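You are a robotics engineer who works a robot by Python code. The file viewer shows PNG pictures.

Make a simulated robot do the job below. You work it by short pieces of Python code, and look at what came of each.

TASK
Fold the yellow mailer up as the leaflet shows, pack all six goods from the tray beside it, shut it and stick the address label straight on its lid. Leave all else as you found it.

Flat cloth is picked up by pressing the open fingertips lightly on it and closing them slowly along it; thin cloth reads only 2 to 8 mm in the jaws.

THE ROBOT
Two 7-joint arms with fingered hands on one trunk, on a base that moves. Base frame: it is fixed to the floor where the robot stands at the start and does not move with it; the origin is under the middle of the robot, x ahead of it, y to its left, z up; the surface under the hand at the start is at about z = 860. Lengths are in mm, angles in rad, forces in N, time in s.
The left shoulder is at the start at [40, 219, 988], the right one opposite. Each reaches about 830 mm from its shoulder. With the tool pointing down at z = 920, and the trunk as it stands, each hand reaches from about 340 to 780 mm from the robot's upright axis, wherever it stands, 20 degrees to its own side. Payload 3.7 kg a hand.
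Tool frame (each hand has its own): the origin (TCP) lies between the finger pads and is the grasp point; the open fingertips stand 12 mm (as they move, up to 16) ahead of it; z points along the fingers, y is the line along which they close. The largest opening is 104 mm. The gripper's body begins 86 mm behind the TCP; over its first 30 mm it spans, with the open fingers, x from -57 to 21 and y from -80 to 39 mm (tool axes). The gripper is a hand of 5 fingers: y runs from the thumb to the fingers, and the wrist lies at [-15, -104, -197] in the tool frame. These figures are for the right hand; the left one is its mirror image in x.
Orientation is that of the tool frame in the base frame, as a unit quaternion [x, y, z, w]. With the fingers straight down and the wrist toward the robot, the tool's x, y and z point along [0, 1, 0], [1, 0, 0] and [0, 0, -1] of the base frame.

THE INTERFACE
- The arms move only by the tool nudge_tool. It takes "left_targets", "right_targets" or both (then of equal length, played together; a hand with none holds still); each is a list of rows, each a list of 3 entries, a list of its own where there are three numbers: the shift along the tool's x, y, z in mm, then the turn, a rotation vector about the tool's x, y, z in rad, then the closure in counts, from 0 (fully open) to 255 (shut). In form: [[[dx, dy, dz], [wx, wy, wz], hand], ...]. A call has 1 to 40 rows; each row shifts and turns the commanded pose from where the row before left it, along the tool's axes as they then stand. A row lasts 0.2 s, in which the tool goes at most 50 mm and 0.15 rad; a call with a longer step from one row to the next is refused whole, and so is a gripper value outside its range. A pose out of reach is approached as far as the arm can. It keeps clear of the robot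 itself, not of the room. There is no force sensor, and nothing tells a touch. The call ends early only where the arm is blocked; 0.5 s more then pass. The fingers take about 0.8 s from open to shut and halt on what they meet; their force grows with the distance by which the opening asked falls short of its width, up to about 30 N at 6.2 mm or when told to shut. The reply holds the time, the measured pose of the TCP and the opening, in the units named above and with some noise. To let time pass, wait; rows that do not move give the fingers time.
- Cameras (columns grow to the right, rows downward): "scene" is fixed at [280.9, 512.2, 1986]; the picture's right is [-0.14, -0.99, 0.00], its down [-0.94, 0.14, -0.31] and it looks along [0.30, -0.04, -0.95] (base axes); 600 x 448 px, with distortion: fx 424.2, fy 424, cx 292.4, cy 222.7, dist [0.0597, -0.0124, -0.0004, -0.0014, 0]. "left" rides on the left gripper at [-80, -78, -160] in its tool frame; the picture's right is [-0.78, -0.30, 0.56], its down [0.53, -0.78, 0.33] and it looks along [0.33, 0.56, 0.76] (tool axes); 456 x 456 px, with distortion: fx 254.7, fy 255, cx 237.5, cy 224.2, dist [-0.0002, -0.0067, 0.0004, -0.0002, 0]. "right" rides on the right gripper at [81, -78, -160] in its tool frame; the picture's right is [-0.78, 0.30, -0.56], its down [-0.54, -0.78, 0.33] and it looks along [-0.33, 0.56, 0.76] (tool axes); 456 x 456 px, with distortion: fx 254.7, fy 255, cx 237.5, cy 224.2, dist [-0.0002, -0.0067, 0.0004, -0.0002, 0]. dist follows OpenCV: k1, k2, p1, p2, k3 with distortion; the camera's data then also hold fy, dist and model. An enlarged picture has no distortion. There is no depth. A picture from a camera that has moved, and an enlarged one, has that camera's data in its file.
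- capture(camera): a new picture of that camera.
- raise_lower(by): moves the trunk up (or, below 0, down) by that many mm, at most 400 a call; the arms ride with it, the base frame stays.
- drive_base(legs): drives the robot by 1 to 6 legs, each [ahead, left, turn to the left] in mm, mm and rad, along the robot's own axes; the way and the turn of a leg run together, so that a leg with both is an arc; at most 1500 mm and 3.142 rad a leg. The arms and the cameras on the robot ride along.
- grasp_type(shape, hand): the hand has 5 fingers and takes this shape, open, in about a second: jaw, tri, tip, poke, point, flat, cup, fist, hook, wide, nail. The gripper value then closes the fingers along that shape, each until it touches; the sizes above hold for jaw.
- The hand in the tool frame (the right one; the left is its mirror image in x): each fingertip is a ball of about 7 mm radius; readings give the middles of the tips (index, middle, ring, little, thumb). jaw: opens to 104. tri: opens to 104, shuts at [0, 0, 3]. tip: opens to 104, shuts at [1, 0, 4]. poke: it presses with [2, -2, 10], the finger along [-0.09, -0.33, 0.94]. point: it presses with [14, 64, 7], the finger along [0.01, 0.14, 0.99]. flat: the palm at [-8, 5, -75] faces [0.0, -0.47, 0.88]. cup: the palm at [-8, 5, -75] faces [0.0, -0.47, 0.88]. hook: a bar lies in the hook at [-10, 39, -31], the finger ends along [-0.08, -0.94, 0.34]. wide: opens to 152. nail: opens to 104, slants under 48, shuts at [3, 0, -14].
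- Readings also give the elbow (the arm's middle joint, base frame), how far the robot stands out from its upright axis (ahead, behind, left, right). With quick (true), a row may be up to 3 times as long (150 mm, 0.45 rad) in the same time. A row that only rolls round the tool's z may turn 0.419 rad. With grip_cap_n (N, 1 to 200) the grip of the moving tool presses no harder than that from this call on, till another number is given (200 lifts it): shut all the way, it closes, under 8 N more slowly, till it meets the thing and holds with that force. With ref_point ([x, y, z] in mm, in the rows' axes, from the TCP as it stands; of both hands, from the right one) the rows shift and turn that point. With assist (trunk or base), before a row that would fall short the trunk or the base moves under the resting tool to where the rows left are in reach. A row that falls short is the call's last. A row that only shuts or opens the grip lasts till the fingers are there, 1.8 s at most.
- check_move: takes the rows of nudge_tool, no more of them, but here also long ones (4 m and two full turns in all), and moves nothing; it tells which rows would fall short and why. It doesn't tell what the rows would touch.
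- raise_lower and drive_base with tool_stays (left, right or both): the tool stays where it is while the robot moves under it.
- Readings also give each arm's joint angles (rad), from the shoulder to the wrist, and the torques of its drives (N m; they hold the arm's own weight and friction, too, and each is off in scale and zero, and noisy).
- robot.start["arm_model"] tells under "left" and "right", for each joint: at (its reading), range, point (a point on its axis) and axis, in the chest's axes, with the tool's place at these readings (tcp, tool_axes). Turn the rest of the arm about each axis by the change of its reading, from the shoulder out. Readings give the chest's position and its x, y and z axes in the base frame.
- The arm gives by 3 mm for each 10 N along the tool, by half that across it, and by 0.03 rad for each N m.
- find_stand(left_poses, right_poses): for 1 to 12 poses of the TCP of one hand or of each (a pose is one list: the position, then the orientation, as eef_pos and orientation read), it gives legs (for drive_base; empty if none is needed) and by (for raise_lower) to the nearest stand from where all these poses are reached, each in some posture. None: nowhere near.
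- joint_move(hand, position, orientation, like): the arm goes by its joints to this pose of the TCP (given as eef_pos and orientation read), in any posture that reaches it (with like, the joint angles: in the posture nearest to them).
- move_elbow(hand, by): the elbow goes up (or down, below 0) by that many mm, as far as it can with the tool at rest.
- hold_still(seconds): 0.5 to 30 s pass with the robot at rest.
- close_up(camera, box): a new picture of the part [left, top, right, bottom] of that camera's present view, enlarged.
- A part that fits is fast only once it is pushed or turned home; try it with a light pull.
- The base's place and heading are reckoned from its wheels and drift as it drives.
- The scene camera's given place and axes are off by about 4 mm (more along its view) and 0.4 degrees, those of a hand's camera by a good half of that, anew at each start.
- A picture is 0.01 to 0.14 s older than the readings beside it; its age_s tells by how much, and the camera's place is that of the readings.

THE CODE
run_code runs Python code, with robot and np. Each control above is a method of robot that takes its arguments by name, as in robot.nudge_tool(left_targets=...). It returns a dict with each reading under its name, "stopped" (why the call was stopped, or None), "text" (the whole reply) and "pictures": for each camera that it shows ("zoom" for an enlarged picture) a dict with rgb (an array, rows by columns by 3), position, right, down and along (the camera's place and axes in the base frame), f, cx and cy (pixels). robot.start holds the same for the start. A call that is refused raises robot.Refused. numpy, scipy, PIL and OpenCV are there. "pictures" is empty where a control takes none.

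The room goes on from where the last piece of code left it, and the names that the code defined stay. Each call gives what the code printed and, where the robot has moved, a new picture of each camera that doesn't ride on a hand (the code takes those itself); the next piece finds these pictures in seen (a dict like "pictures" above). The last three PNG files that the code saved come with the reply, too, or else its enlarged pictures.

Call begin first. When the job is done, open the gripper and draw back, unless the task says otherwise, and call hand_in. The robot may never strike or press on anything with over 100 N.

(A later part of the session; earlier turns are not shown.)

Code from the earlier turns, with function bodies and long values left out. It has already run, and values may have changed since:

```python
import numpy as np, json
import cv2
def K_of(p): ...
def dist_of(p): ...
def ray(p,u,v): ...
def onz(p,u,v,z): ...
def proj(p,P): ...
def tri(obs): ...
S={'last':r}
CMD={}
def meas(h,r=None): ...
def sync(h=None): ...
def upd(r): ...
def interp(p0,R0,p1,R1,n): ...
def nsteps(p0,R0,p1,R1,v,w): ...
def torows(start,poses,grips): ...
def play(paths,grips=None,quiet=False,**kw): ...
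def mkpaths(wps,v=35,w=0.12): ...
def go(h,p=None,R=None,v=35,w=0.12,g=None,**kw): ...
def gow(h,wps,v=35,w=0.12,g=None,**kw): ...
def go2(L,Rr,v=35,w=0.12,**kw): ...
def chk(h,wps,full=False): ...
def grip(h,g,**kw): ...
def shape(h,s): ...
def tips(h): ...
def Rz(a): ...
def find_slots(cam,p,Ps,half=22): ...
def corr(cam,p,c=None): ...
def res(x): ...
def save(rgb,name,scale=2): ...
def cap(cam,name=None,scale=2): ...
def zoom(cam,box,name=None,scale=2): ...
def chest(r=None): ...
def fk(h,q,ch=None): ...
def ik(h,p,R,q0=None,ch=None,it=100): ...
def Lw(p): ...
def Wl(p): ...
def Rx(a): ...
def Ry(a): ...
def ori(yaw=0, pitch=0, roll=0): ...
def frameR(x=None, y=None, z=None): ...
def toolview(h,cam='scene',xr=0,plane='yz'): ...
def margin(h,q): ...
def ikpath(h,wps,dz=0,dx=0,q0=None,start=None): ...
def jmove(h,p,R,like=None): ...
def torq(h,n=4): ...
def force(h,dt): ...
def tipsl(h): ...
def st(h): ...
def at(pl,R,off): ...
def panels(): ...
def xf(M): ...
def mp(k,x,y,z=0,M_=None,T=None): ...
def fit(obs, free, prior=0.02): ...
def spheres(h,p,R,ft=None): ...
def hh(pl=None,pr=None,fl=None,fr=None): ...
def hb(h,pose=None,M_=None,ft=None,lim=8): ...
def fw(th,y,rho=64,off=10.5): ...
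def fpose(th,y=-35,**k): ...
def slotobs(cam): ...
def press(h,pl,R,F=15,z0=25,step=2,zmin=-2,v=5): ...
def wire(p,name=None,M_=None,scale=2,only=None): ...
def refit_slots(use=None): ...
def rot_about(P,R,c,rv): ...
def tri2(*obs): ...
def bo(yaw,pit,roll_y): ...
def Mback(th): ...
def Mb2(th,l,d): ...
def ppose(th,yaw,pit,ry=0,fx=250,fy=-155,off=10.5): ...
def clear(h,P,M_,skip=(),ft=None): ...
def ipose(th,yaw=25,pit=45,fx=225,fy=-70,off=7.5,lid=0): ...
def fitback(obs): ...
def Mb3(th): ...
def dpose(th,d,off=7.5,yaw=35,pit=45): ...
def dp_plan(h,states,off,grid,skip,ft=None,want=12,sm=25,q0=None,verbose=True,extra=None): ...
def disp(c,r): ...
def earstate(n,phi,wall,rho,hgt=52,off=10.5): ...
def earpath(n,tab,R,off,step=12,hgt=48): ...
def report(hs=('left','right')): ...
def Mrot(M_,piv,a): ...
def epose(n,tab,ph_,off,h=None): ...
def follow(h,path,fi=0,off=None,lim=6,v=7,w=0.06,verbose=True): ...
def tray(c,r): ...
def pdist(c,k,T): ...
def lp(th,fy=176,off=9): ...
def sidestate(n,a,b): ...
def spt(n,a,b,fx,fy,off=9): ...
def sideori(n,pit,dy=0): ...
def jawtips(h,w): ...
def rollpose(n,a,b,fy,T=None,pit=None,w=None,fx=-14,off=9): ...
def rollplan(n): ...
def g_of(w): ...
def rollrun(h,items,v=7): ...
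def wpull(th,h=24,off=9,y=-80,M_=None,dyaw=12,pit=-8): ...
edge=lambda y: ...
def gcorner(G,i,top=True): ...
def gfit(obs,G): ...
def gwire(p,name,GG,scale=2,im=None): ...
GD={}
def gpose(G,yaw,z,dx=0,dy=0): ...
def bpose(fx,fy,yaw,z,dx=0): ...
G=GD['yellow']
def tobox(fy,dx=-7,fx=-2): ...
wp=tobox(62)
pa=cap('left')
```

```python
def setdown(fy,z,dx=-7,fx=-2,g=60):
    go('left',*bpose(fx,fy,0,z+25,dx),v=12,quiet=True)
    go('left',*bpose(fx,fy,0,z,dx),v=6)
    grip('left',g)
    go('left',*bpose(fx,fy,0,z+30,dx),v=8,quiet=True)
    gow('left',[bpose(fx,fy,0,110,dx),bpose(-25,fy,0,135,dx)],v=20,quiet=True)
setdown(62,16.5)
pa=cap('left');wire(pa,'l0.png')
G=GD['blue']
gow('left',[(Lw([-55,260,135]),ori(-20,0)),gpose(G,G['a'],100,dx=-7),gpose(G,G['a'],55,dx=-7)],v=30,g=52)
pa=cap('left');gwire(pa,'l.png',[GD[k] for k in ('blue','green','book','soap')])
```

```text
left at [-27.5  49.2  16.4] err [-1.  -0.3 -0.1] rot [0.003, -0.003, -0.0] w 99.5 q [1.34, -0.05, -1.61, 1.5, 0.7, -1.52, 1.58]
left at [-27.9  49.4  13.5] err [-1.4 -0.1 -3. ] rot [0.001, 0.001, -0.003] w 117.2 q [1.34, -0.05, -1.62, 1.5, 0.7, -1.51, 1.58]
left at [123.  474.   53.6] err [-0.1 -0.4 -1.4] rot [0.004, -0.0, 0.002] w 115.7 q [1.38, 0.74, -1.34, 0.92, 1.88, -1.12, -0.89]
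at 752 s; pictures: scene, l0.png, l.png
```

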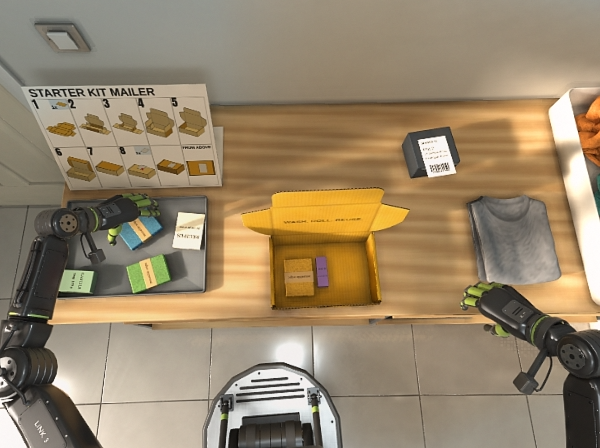

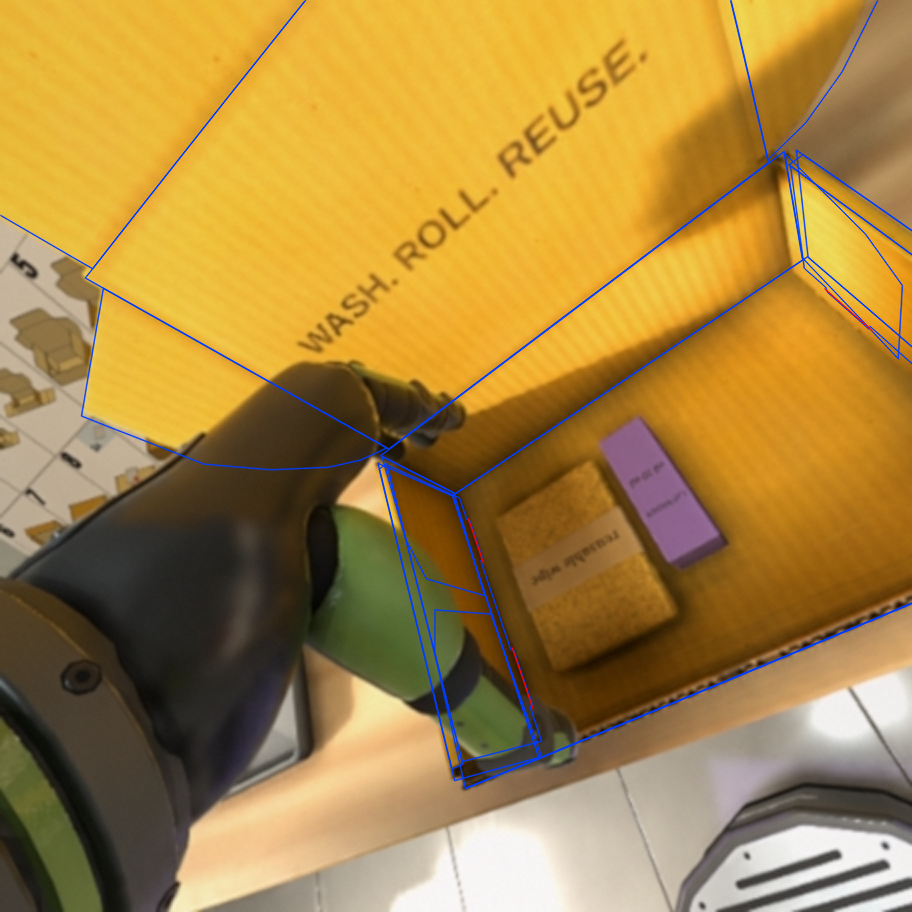

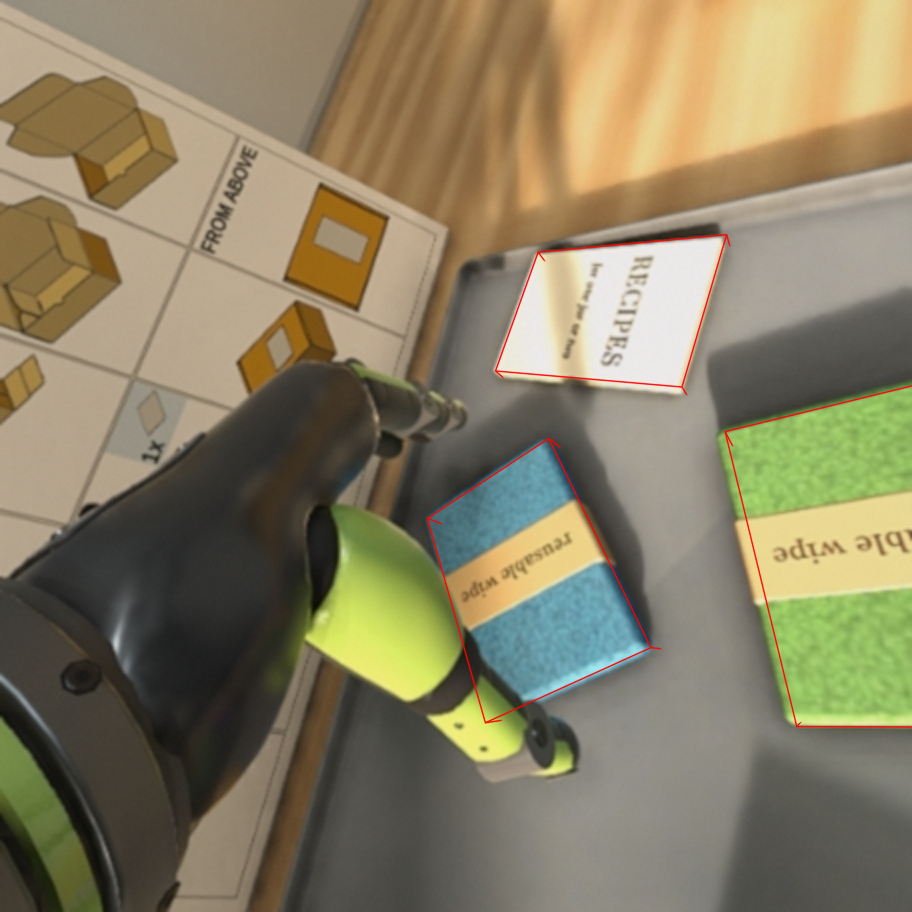

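```python
def pick(G,z=17,dx=-7,cap_=12,yaw=None):
    yaw=G['a'] if yaw is None else yaw
    go('left',*gpose(G,yaw,z,dx=dx),v=8)
    grip('left',255,grip_cap_n=cap_);st('left')
    go('left',*gpose(G,yaw,50,dx=dx),v=8)
pick(GD['blue'])
pa=cap('left','l0.png')
if 90<S['last']['left_width']<104:
    wp=tobox(62)
    gow('left',wp,v=28)
    pa=cap('left');wire(pa,'l.png')
```

```text
left at [123.1 475.8  15.7] err [-0.1  1.4 -1.3] rot [0.004, 0.001, 0.002] w 115.7 q [1.3, 0.72, -1.32, 0.88, 1.88, -1.07, -0.94]
left at [123.8 475.3  15.1] err [ 0.6  0.9 -1.9] rot [0.003, -0.003, 0.004] w 108.7 q [1.3, 0.72, -1.32, 0.88, 1.88, -1.07, -0.95]
left tcp [123.8 475.3  15.1] cmd [123.2 474.4  17. ] rot [0.003, -0.003, 0.004] w 108.7 tips [[151, 429, 11], [166, 437, 12], [178, 449, 15], [191, 458, 33], [85, 528, 17]]
left at [122.9 474.8  47.7] err [-0.3  0.4 -2.3] rot [0.004, -0.0, 0.002] w 100.9 q [1.35, 0.74, -1.31, 0.92, 1.86, -1.12, -0.89]
[{}, {}, {}, {}, {}, {}, {}, {}] (209, 11, 15)
[{}, {}, {}, {'base': (2, 17), 'table': (5, 17)}]
left at [-25.5  50.5 113.7] err [ 1.   1.  -1.3] rot [0.001, -0.001, 0.003] w 102.2 q [1.62, -0.05, -1.57, 1.54, 0.97, -1.57, 1.57]
at 761 s; pictures: scene, l0.png, l.png
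```

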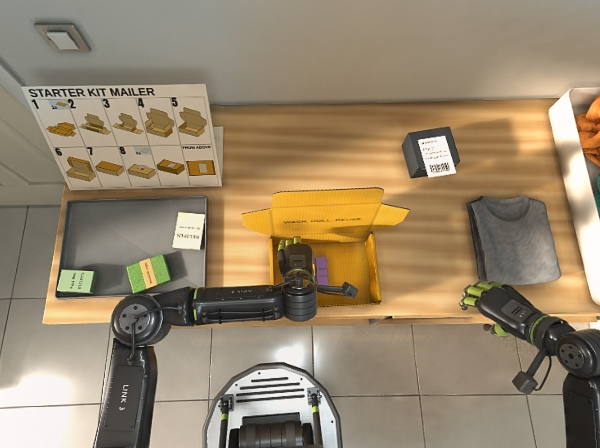

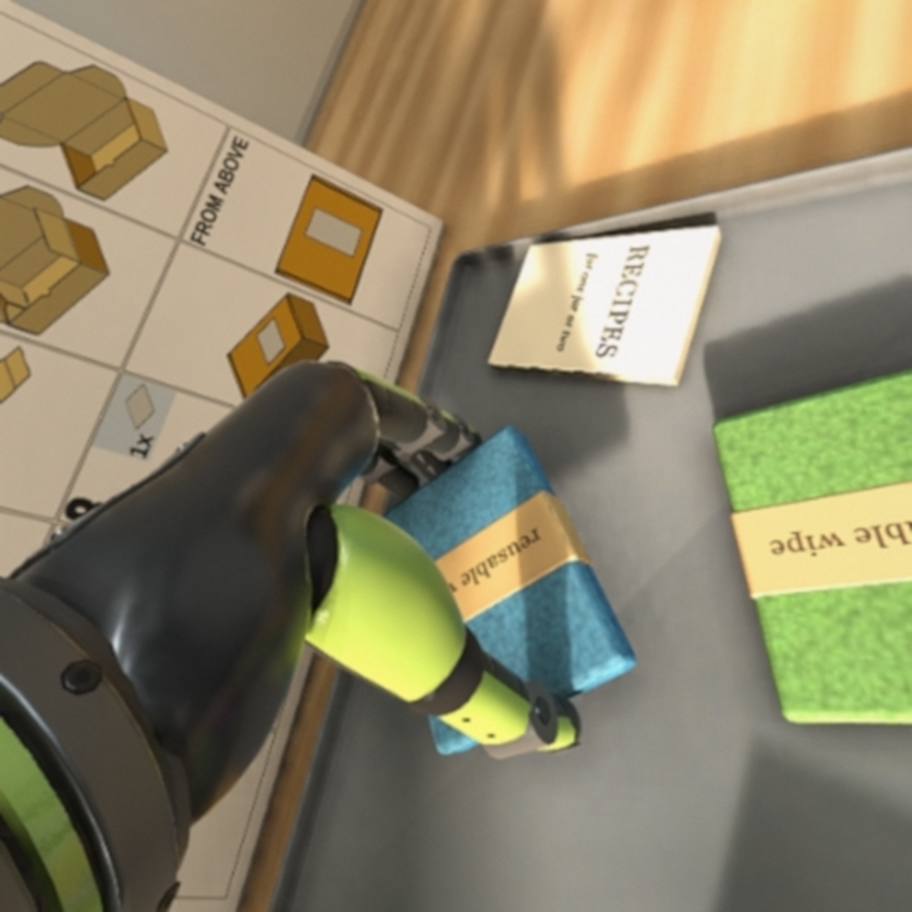

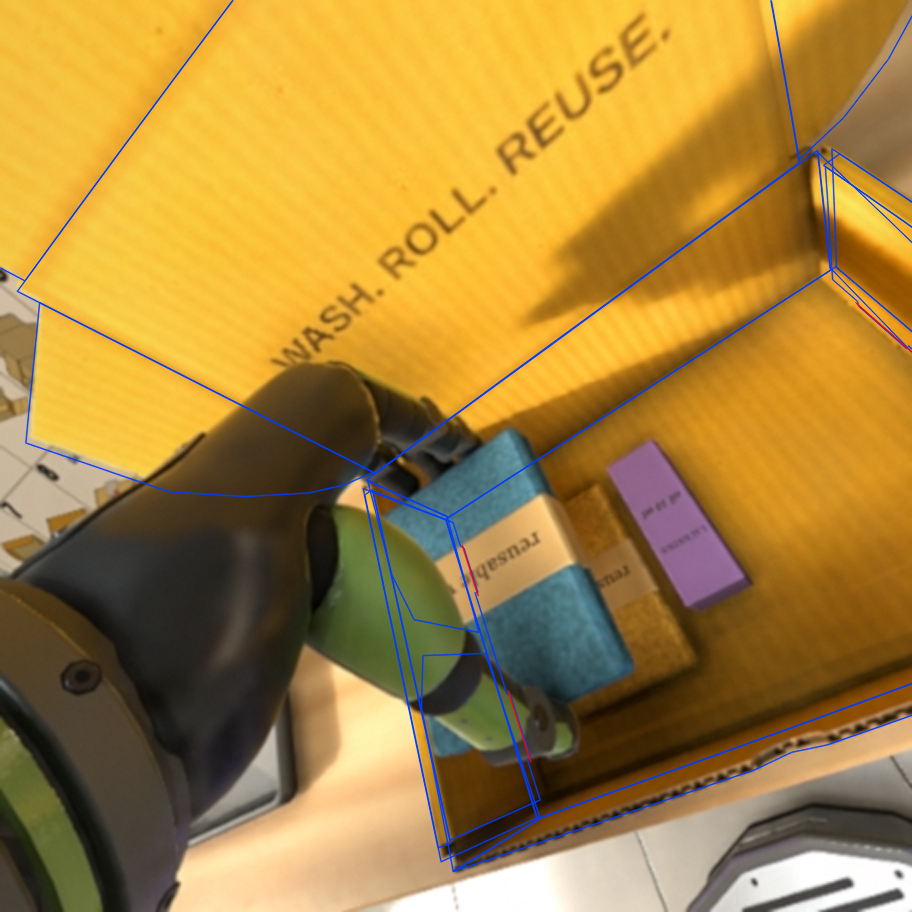

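```python
setdown(62,31.5,fx=0,g=57)
pa=cap('left');wire(pa,'l0.png')
G=GD['green']
gow('left',[(Lw([-55,260,135]),ori(-30,0)),gpose(G,G['a'],100,dx=-7),gpose(G,G['a'],55,dx=-7)],v=30,g=52)
pa=cap('left');gwire(pa,'l.png',[GD[k] for k in ('green','book','soap')])
```

```text
left at [-26.2  49.7  31.8] err [-1.7  0.3  0.3] rot [0.003, -0.011, 0.001] w 102.3 q [1.42, -0.05, -1.62, 1.52, 0.76, -1.53, 1.59]
left at [-24.9  50.2  28.3] err [-0.4  0.7 -3.2] rot [0.001, 0.001, 0.003] w 113.1 q [1.41, -0.05, -1.62, 1.52, 0.77, -1.52, 1.58]
left at [ -4.9 447.9  53.7] err [-0.8  0.5 -1.3] rot [0.006, 0.003, 0.002] w 115.5 q [1.36, 1.05, -1.4, 1.52, 1.97, -1.14, -0.94]
at 772 s; pictures: scene, l0.png, l.png
```

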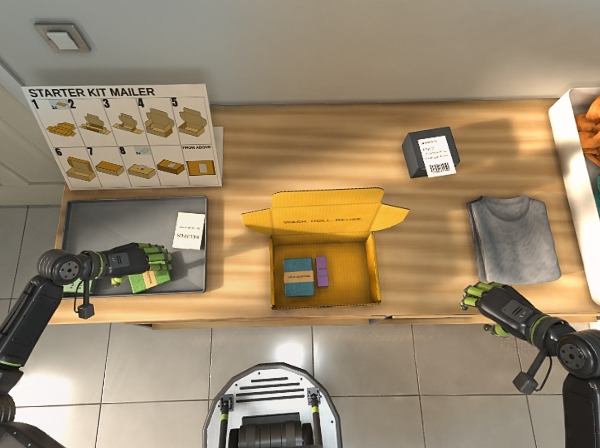

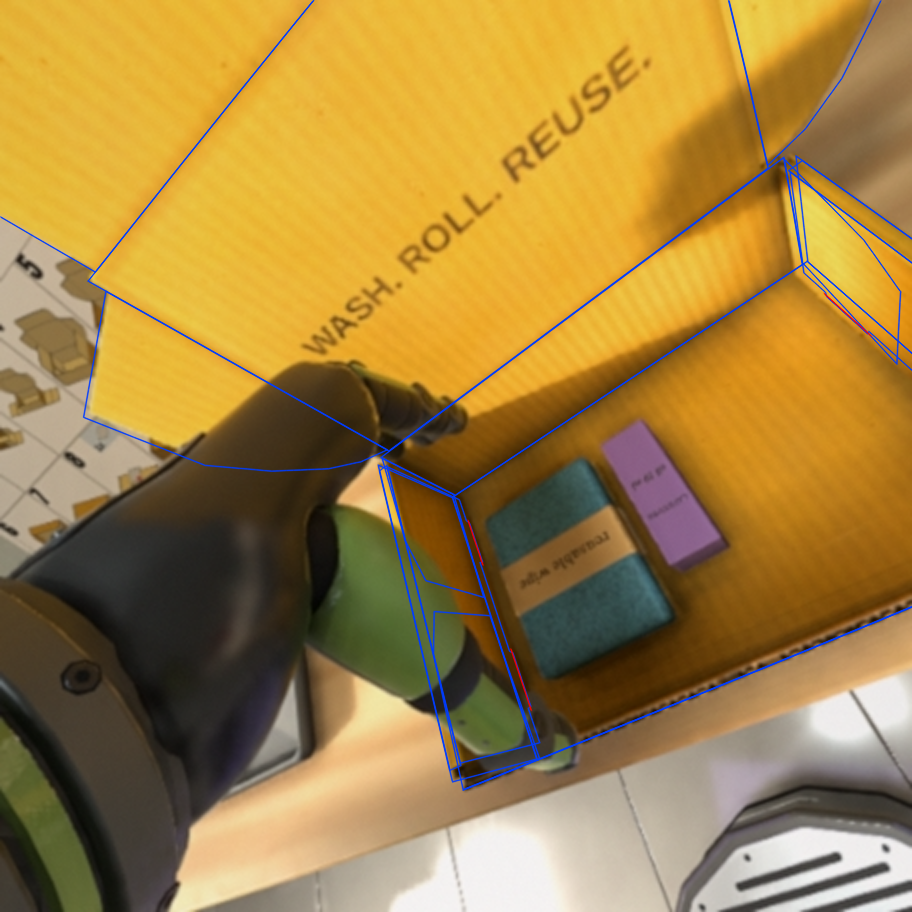

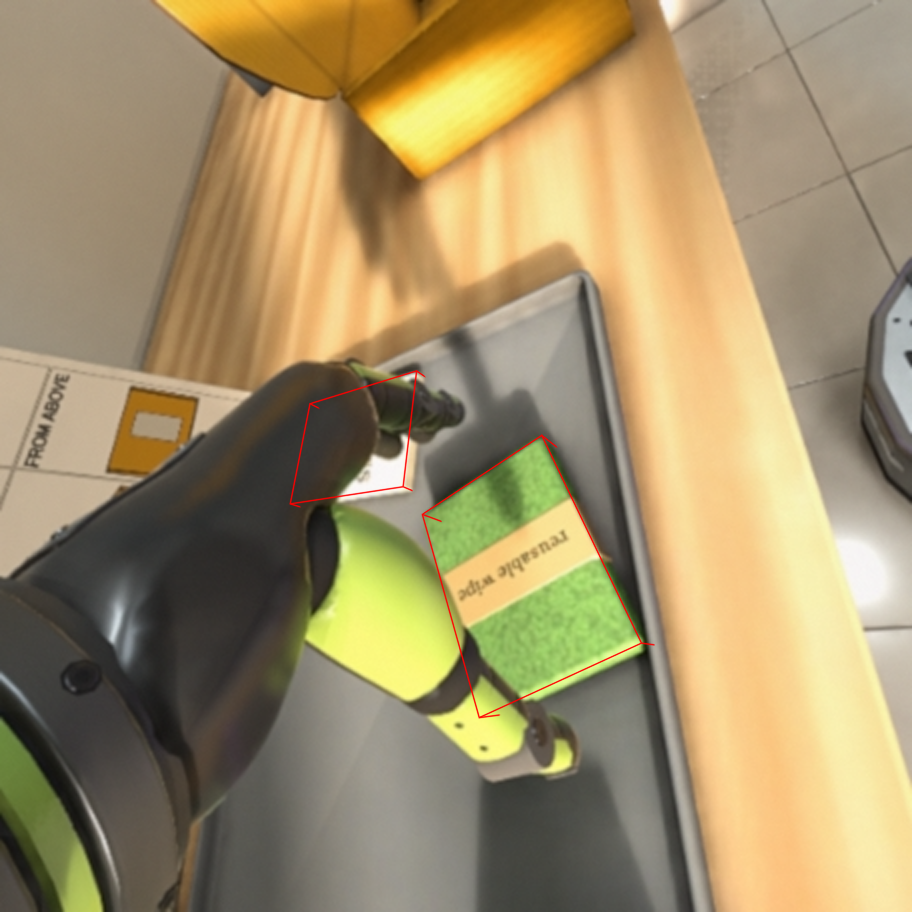

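```python
pick(GD['green'],z=17.5)
pa=cap('left','l0.png')
if 90<S['last']['left_width']<104:
    wp=tobox(62,fx=-1)
    gow('left',wp,v=28)
    pa=cap('left');wire(pa,'l.png')
```

```text
left at [ -5.1 449.7  15.7] err [-0.9  2.3 -1.8] rot [0.004, 0.003, 0.004] w 115.5 q [1.28, 1.03, -1.4, 1.49, 1.96, -1.08, -0.99]
left at [ -4.3 448.8  16.3] err [-0.1  1.4 -1.2] rot [0.002, 0.0, 0.004] w 107.4 q [1.28, 1.04, -1.4, 1.49, 1.96, -1.08, -0.99]
left tcp [ -4.3 448.8  16.3] cmd [ -4.1 447.4  17.5] rot [0.002, 0.0, 0.004] w 107.4 tips [[6, 393, 12], [24, 398, 12], [38, 404, 16], [53, 408, 34], [-23, 509, 18]]
left at [ -4.1 449.1  47.4] err [ 0.   1.7 -2.6] rot [0.006, 0.001, 0.004] w 89.1 q [1.34, 1.05, -1.39, 1.51, 1.96, -1.13, -0.95]
at 775 s; pictures: scene, l0.png
```

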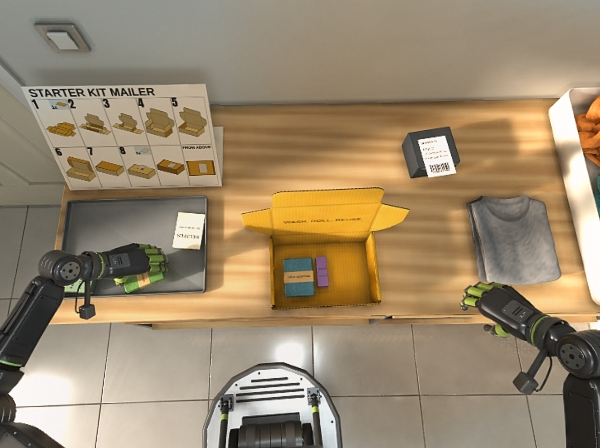

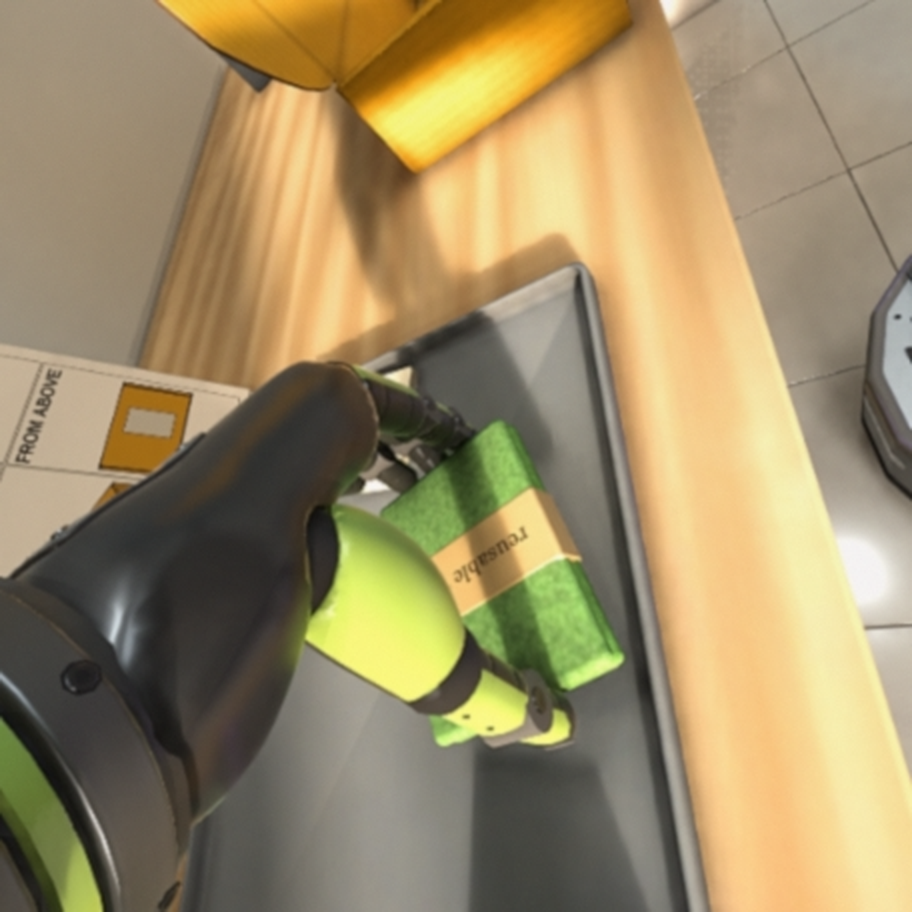

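```python
upd(robot.hold_still(seconds=1));st('left')
if 86<S['last']['left_width']<104:
    wp=tobox(62,fx=-1)
    gow('left',wp,v=25)
    pa=cap('left');wire(pa,'l.png')
```

```text
left tcp [ -4.3 449.6  47.5] cmd [ -4.1 447.4  50. ] rot [0.006, 0.001, 0.004] w 92.1 tips [[6, 399, 42], [20, 405, 44], [36, 408, 47], [54, 408, 66], [-21, 507, 47]]
[{}, {}, {}, {}, {}, {}, {}, {}] (209, 11, 15)
[{}, {}, {}, {'base': (2, 17), 'table': (5, 17)}]
left at [-25.8  49.2 111.8] err [-0.3 -0.3 -3.2] rot [0.004, -0.001, -0.003] w 92.0 q [1.62, -0.05, -1.57, 1.54, 0.97, -1.57, 1.57]
at 782 s; pictures: scene, l.png
```

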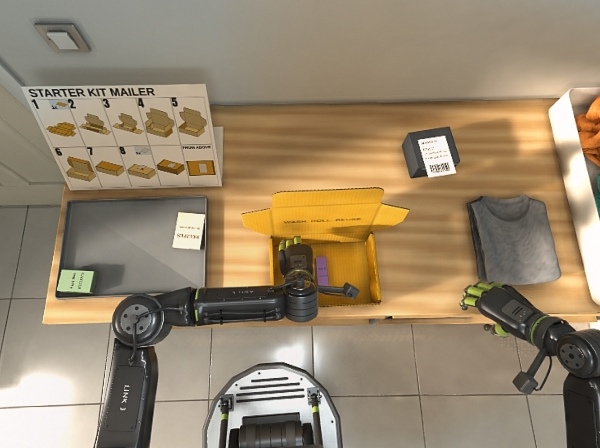

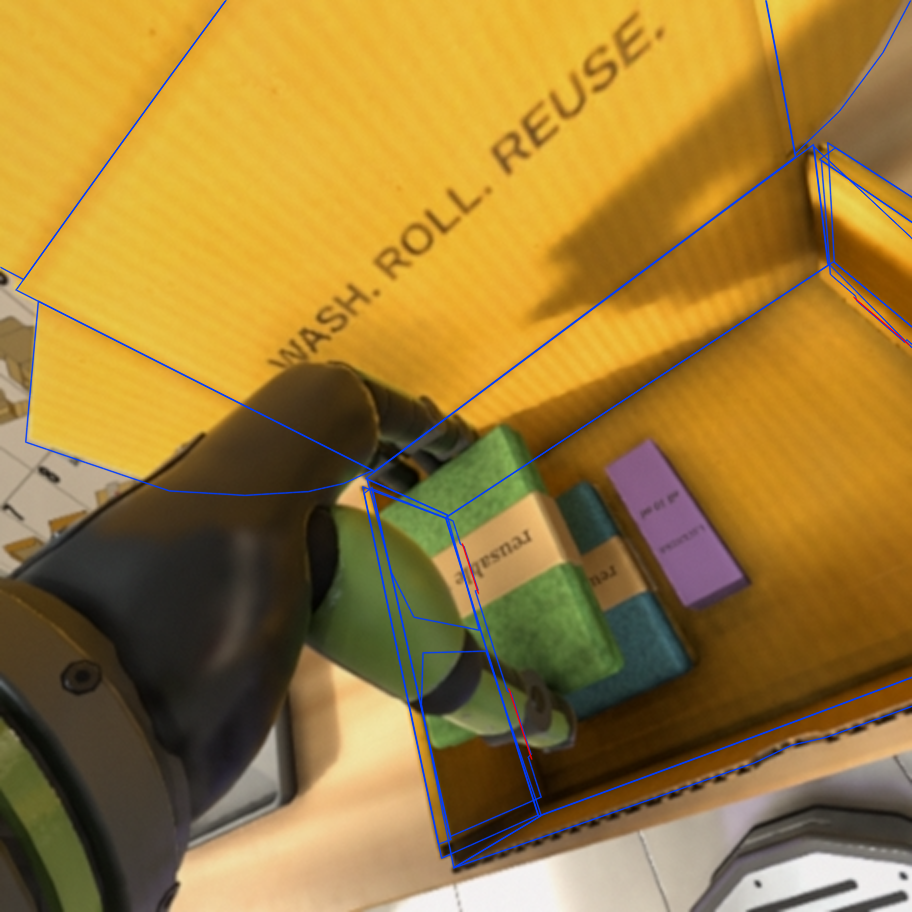

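```python
setdown(62,49.5,fx=-1,g=58)
pa=cap('left');wire(pa,'l0.png')
gow('left',[(Lw([-55,260,135]),ori(-10,0)),(Lw([20,440,135]),ori(-8,0))],v=30,g=52,quiet=True)
r=upd(robot.drive_base(legs=[[0,-125,0]]));print(r['stopped'],r['robot x, y, heading']);sync()
G=GD['book']
gow('left',[gpose(G,G['a'],100,dx=-7),gpose(G,G['a'],50,dx=-7)],v=25)
pa=cap('left');gwire(pa,'l.png',[GD[k] for k in ('book','soap')])
```

```text
left at [-25.   50.4  47.6] err [ 0.5  1.  -1.9] rot [0.007, 0.002, 0.005] w 92.2 q [1.48, -0.05, -1.62, 1.53, 0.84, -1.54, 1.59]
left at [-25.   51.3  45.2] err [ 0.5  1.8 -4.3] rot [0.007, 0.002, 0.005] w 116.3 q [1.48, -0.05, -1.62, 1.53, 0.83, -1.53, 1.59]
None [10.2, 487.7, -0.08]
left at [116.4 341.2  47.4] err [ 1.4  0.6 -2.6] rot [0.004, 0.001, 0.004] w 119.8 q [1.46, 0.88, -1.55, 1.42, 1.22, -0.91, 0.5]
at 796 s; pictures: scene, l0.png, l.png
```

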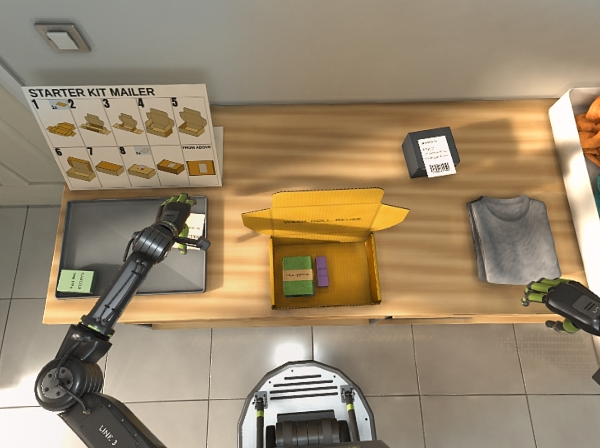

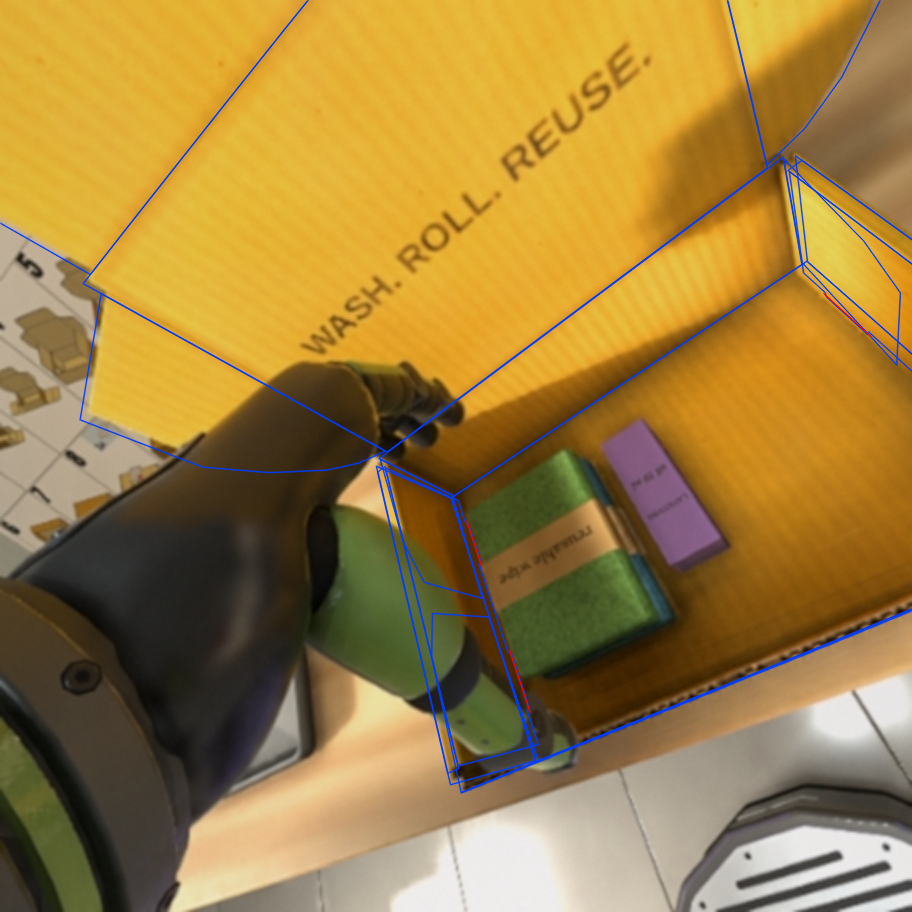

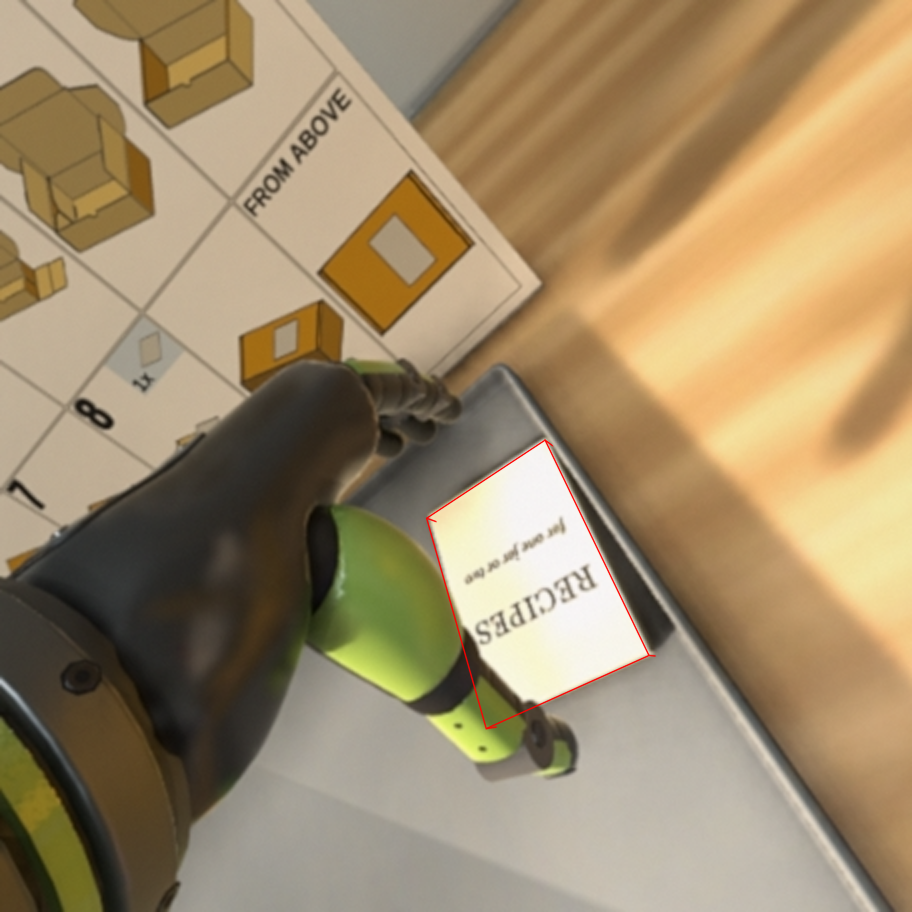

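```python
pleaf=zoom('left',[150,75,250,175],'z.png')
G=GD['book'];Rb=ori(G['a'],2)
def bk(z): return (gpose(G,G['a'],z,dx=-7)[0],Rb)
go('left',*bk(22),v=8,quiet=True,g=58)
go('left',*bk(14),v=4);st('left')
grip('left',255,grip_cap_n=12);upd(robot.hold_still(seconds=0.6));st('left')
go('left',*bk(50),v=6);st('left')
pa=cap('left','l.png')
```

```text
left at [116.2 340.7  12.9] err [ 1.3  0.  -1.1] rot [0.001, 0.001, 0.003] w 117.5 q [1.38, 0.88, -1.55, 1.42, 1.13, -0.81, 0.55]
left tcp [116.2 340.7  12.9] cmd [114.9 340.6  14. ] rot [0.001, 0.001, 0.003] w 117.5 tips [[180, 325, 17], [184, 342, 16], [185, 358, 18], [185, 375, 39], [50, 350, 14]]
left at [115.9 339.4  15.2] err [ 1.  -1.3  1.2] rot [0.003, 0.002, 0.003] w 92.8 q [1.38, 0.88, -1.55, 1.42, 1.13, -0.82, 0.56]
left tcp [115.9 339.3  15.6] cmd [114.9 340.6  14. ] rot [0.003, 0.002, 0.003] w 93.2 tips [[167, 325, 13], [170, 343, 14], [172, 358, 17], [168, 376, 32], [57, 347, 12]]
left at [117.2 340.1  49.5] err [ 2.2 -0.6 -0.5] rot [0.001, 0.001, 0.003] w 92.0 q [1.44, 0.9, -1.52, 1.45, 1.17, -0.89, 0.53]
left tcp [117.2 340.1  49.5] cmd [114.9 340.6  50. ] rot [0.001, 0.001, 0.003] w 92.0 tips [[169, 327, 47], [172, 344, 48], [169, 361, 51], [169, 376, 65], [61, 348, 46]]
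at 801 s; pictures: scene, z.png, l.png
```

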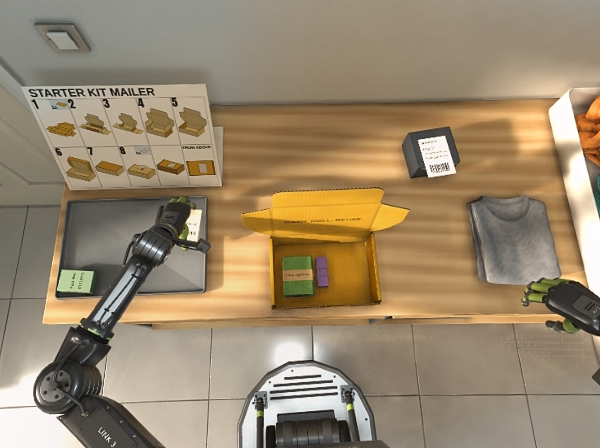

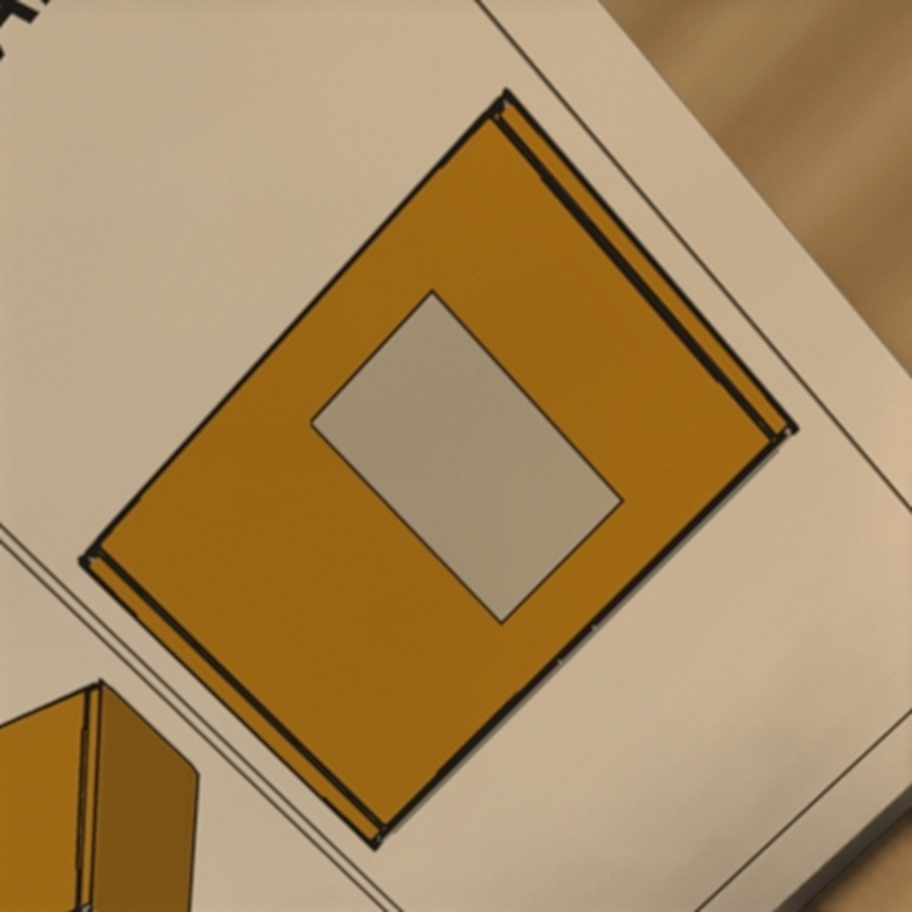

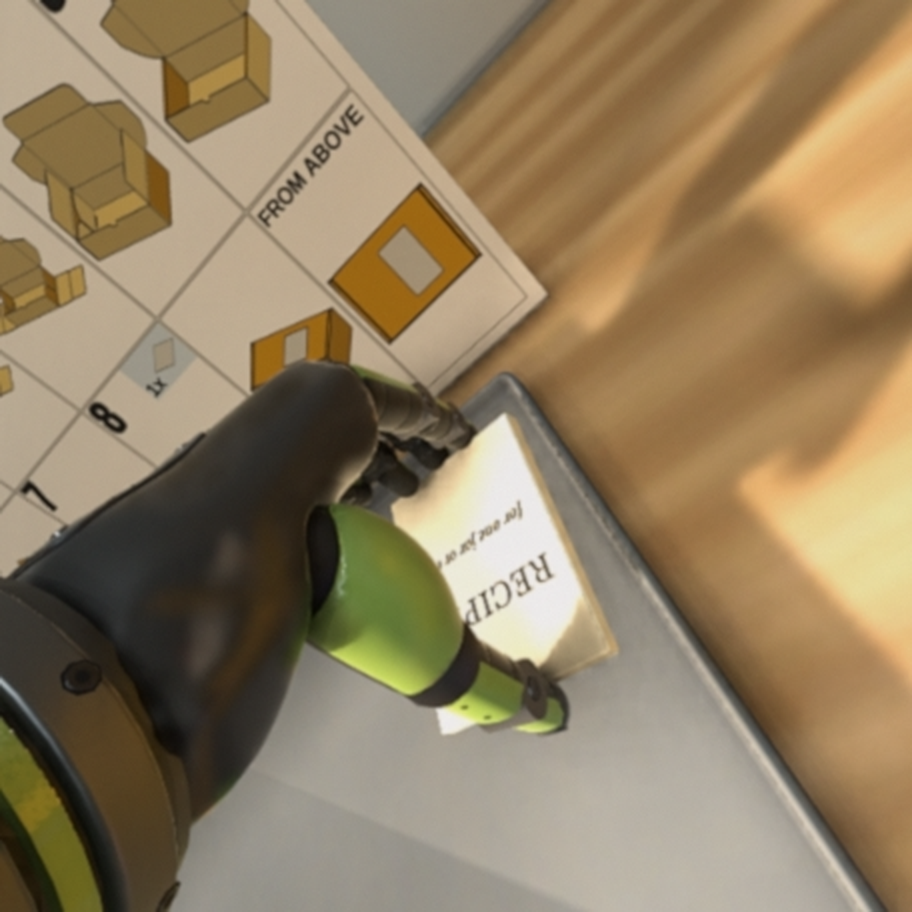

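```python
Hh=cv2.getPerspectiveTransform(np.float32([[80,560],[507,90],[798,429],[375,850]]),np.float32([[89.5,135.3],[89.5,-135.3],[-89.5,-135.3],[-89.5,135.3]]))
LB=cv2.perspectiveTransform(np.float32([[[311,423],[432,290],[623,500],[501,624]]]),Hh)[0];print(LB,LB.mean(0))
upd(robot.hold_still(seconds=1));st('left')
wp=tobox(-60,fx=-1)
wp=[(p,R*Rx(0)) for p,R in wp]
if 86<S['last']['left_width']<104 and chk('left',wp+[bpose(-1,-60,0,15,-7)]):
    gow('left',wp,v=18)
    pa=cap('left');wire(pa,'l.png')
```

```text
[[ 57.9  18.5]
 [ 58.5 -58.2]
 [-57.9 -58.6]
 [-58.1  18.7]] [  0.1 -19.9]
left tcp [117.7 339.3  49.3] cmd [114.9 340.6  50. ] rot [0.001, 0.001, 0.003] w 91.5 tips [[169, 326, 47], [172, 343, 48], [170, 360, 51], [169, 376, 65], [61, 348, 45]]
[{}, {}, {}, {}, {}, {}, {}, {}] (219, 11, 15)
[{}, {}, {}, {'base': (4, 17), 'table': (6, 17)}]
left every row is in reach
left at [-26.5 -72.6 113. ] err [ 1.  -0.1 -2. ] rot [-0.004, 0.001, 0.003] w 90.8 q [1.62, -0.03, -1.57, 1.57, 0.97, -1.56, 1.58]
at 811 s; pictures: scene, l.png
```

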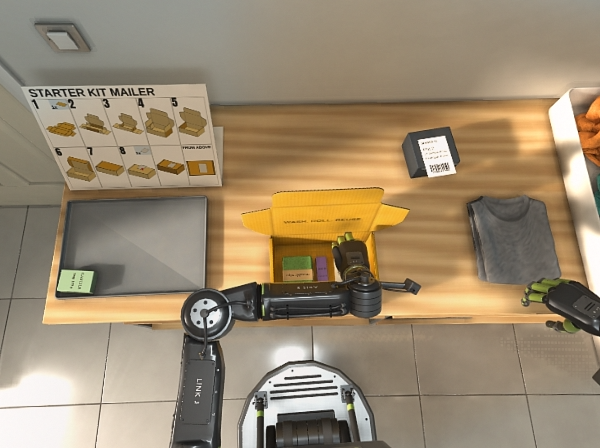

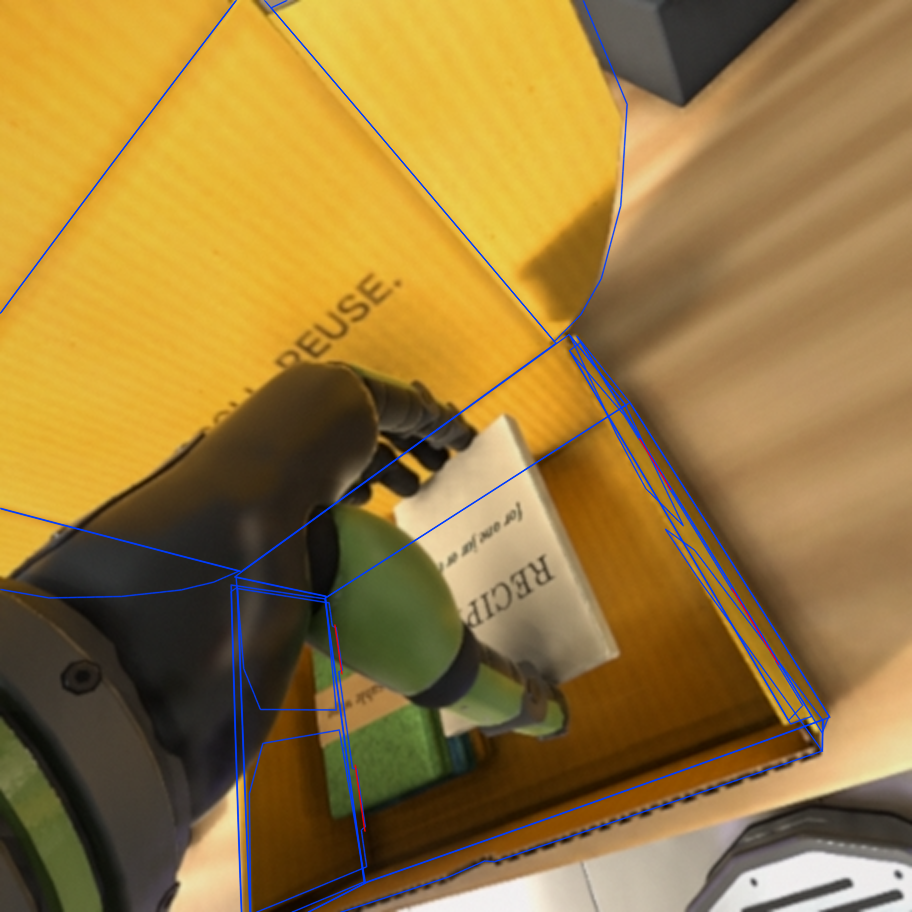

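```python
setdown(-60,15,fx=-1,g=60)
pa=cap('left');wire(pa,'l0.png')
G=GD['soap']
gow('left',[bpose(-30,0,0,140),(Lw([-55,260,140]),ori(-10,0)),(Lw([-20,560,120]),ori(-7,0))],v=30,quiet=True)
shape('left','jaw');grip('left',g_of(68),grip_cap_n=15)
go('left',*gpose(G,G['a']+90,60,dx=-7),v=20)
st('left')
pa=cap('left');gwire(pa,'l.png',[GD['soap']])
pz=zoom('left',[200,250,400,450]);gwire(pz,'z.png',[GD['soap']])
```

```text
left at [-25.4 -72.7  17.1] err [ 2.1 -0.2  2.1] rot [-0.003, -0.006, -0.0] w 90.5 q [1.37, -0.03, -1.62, 1.53, 0.72, -1.52, 1.59]
left at [-25.9 -72.   14.3] err [ 1.5  0.5 -0.7] rot [-0.004, 0.001, 0.003] w 112.9 q [1.37, -0.03, -1.62, 1.53, 0.72, -1.52, 1.58]
left jaw [[-6.5, 58.9, 3.5], [11.0, 58.8, 4.1], [26.4, 59.9, 0.2], [43.3, 57.7, -19.7], [0.1, -59.9, 1.4]] None
left at [-17.9 559.6 119.8] err [ 2.1 -0.4 -0.2] rot [-0.006, 0.003, -0.005] w 68.9 q [1.42, 1.47, -1.35, 1.52, 1.61, -1.0, -0.09]
left at [ -5.1 619.5  57.9] err [ 1.6 -1.1 -2.1] rot [-0.003, 0.003, -0.006] w 69.1 q [1.3, 1.39, -1.37, 1.22, 1.79, -0.88, -0.4]
left tcp [ -5.1 619.5  57.9] cmd [ -6.7 620.6  60. ] rot [-0.003, 0.003, -0.006] w 69.1 tips [[35, 608, 54], [37, 626, 54], [41, 641, 58], [43, 657, 71], [-45, 625, 56]]
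at 828 s; pictures: scene, l0.png, l.png, z.png
```

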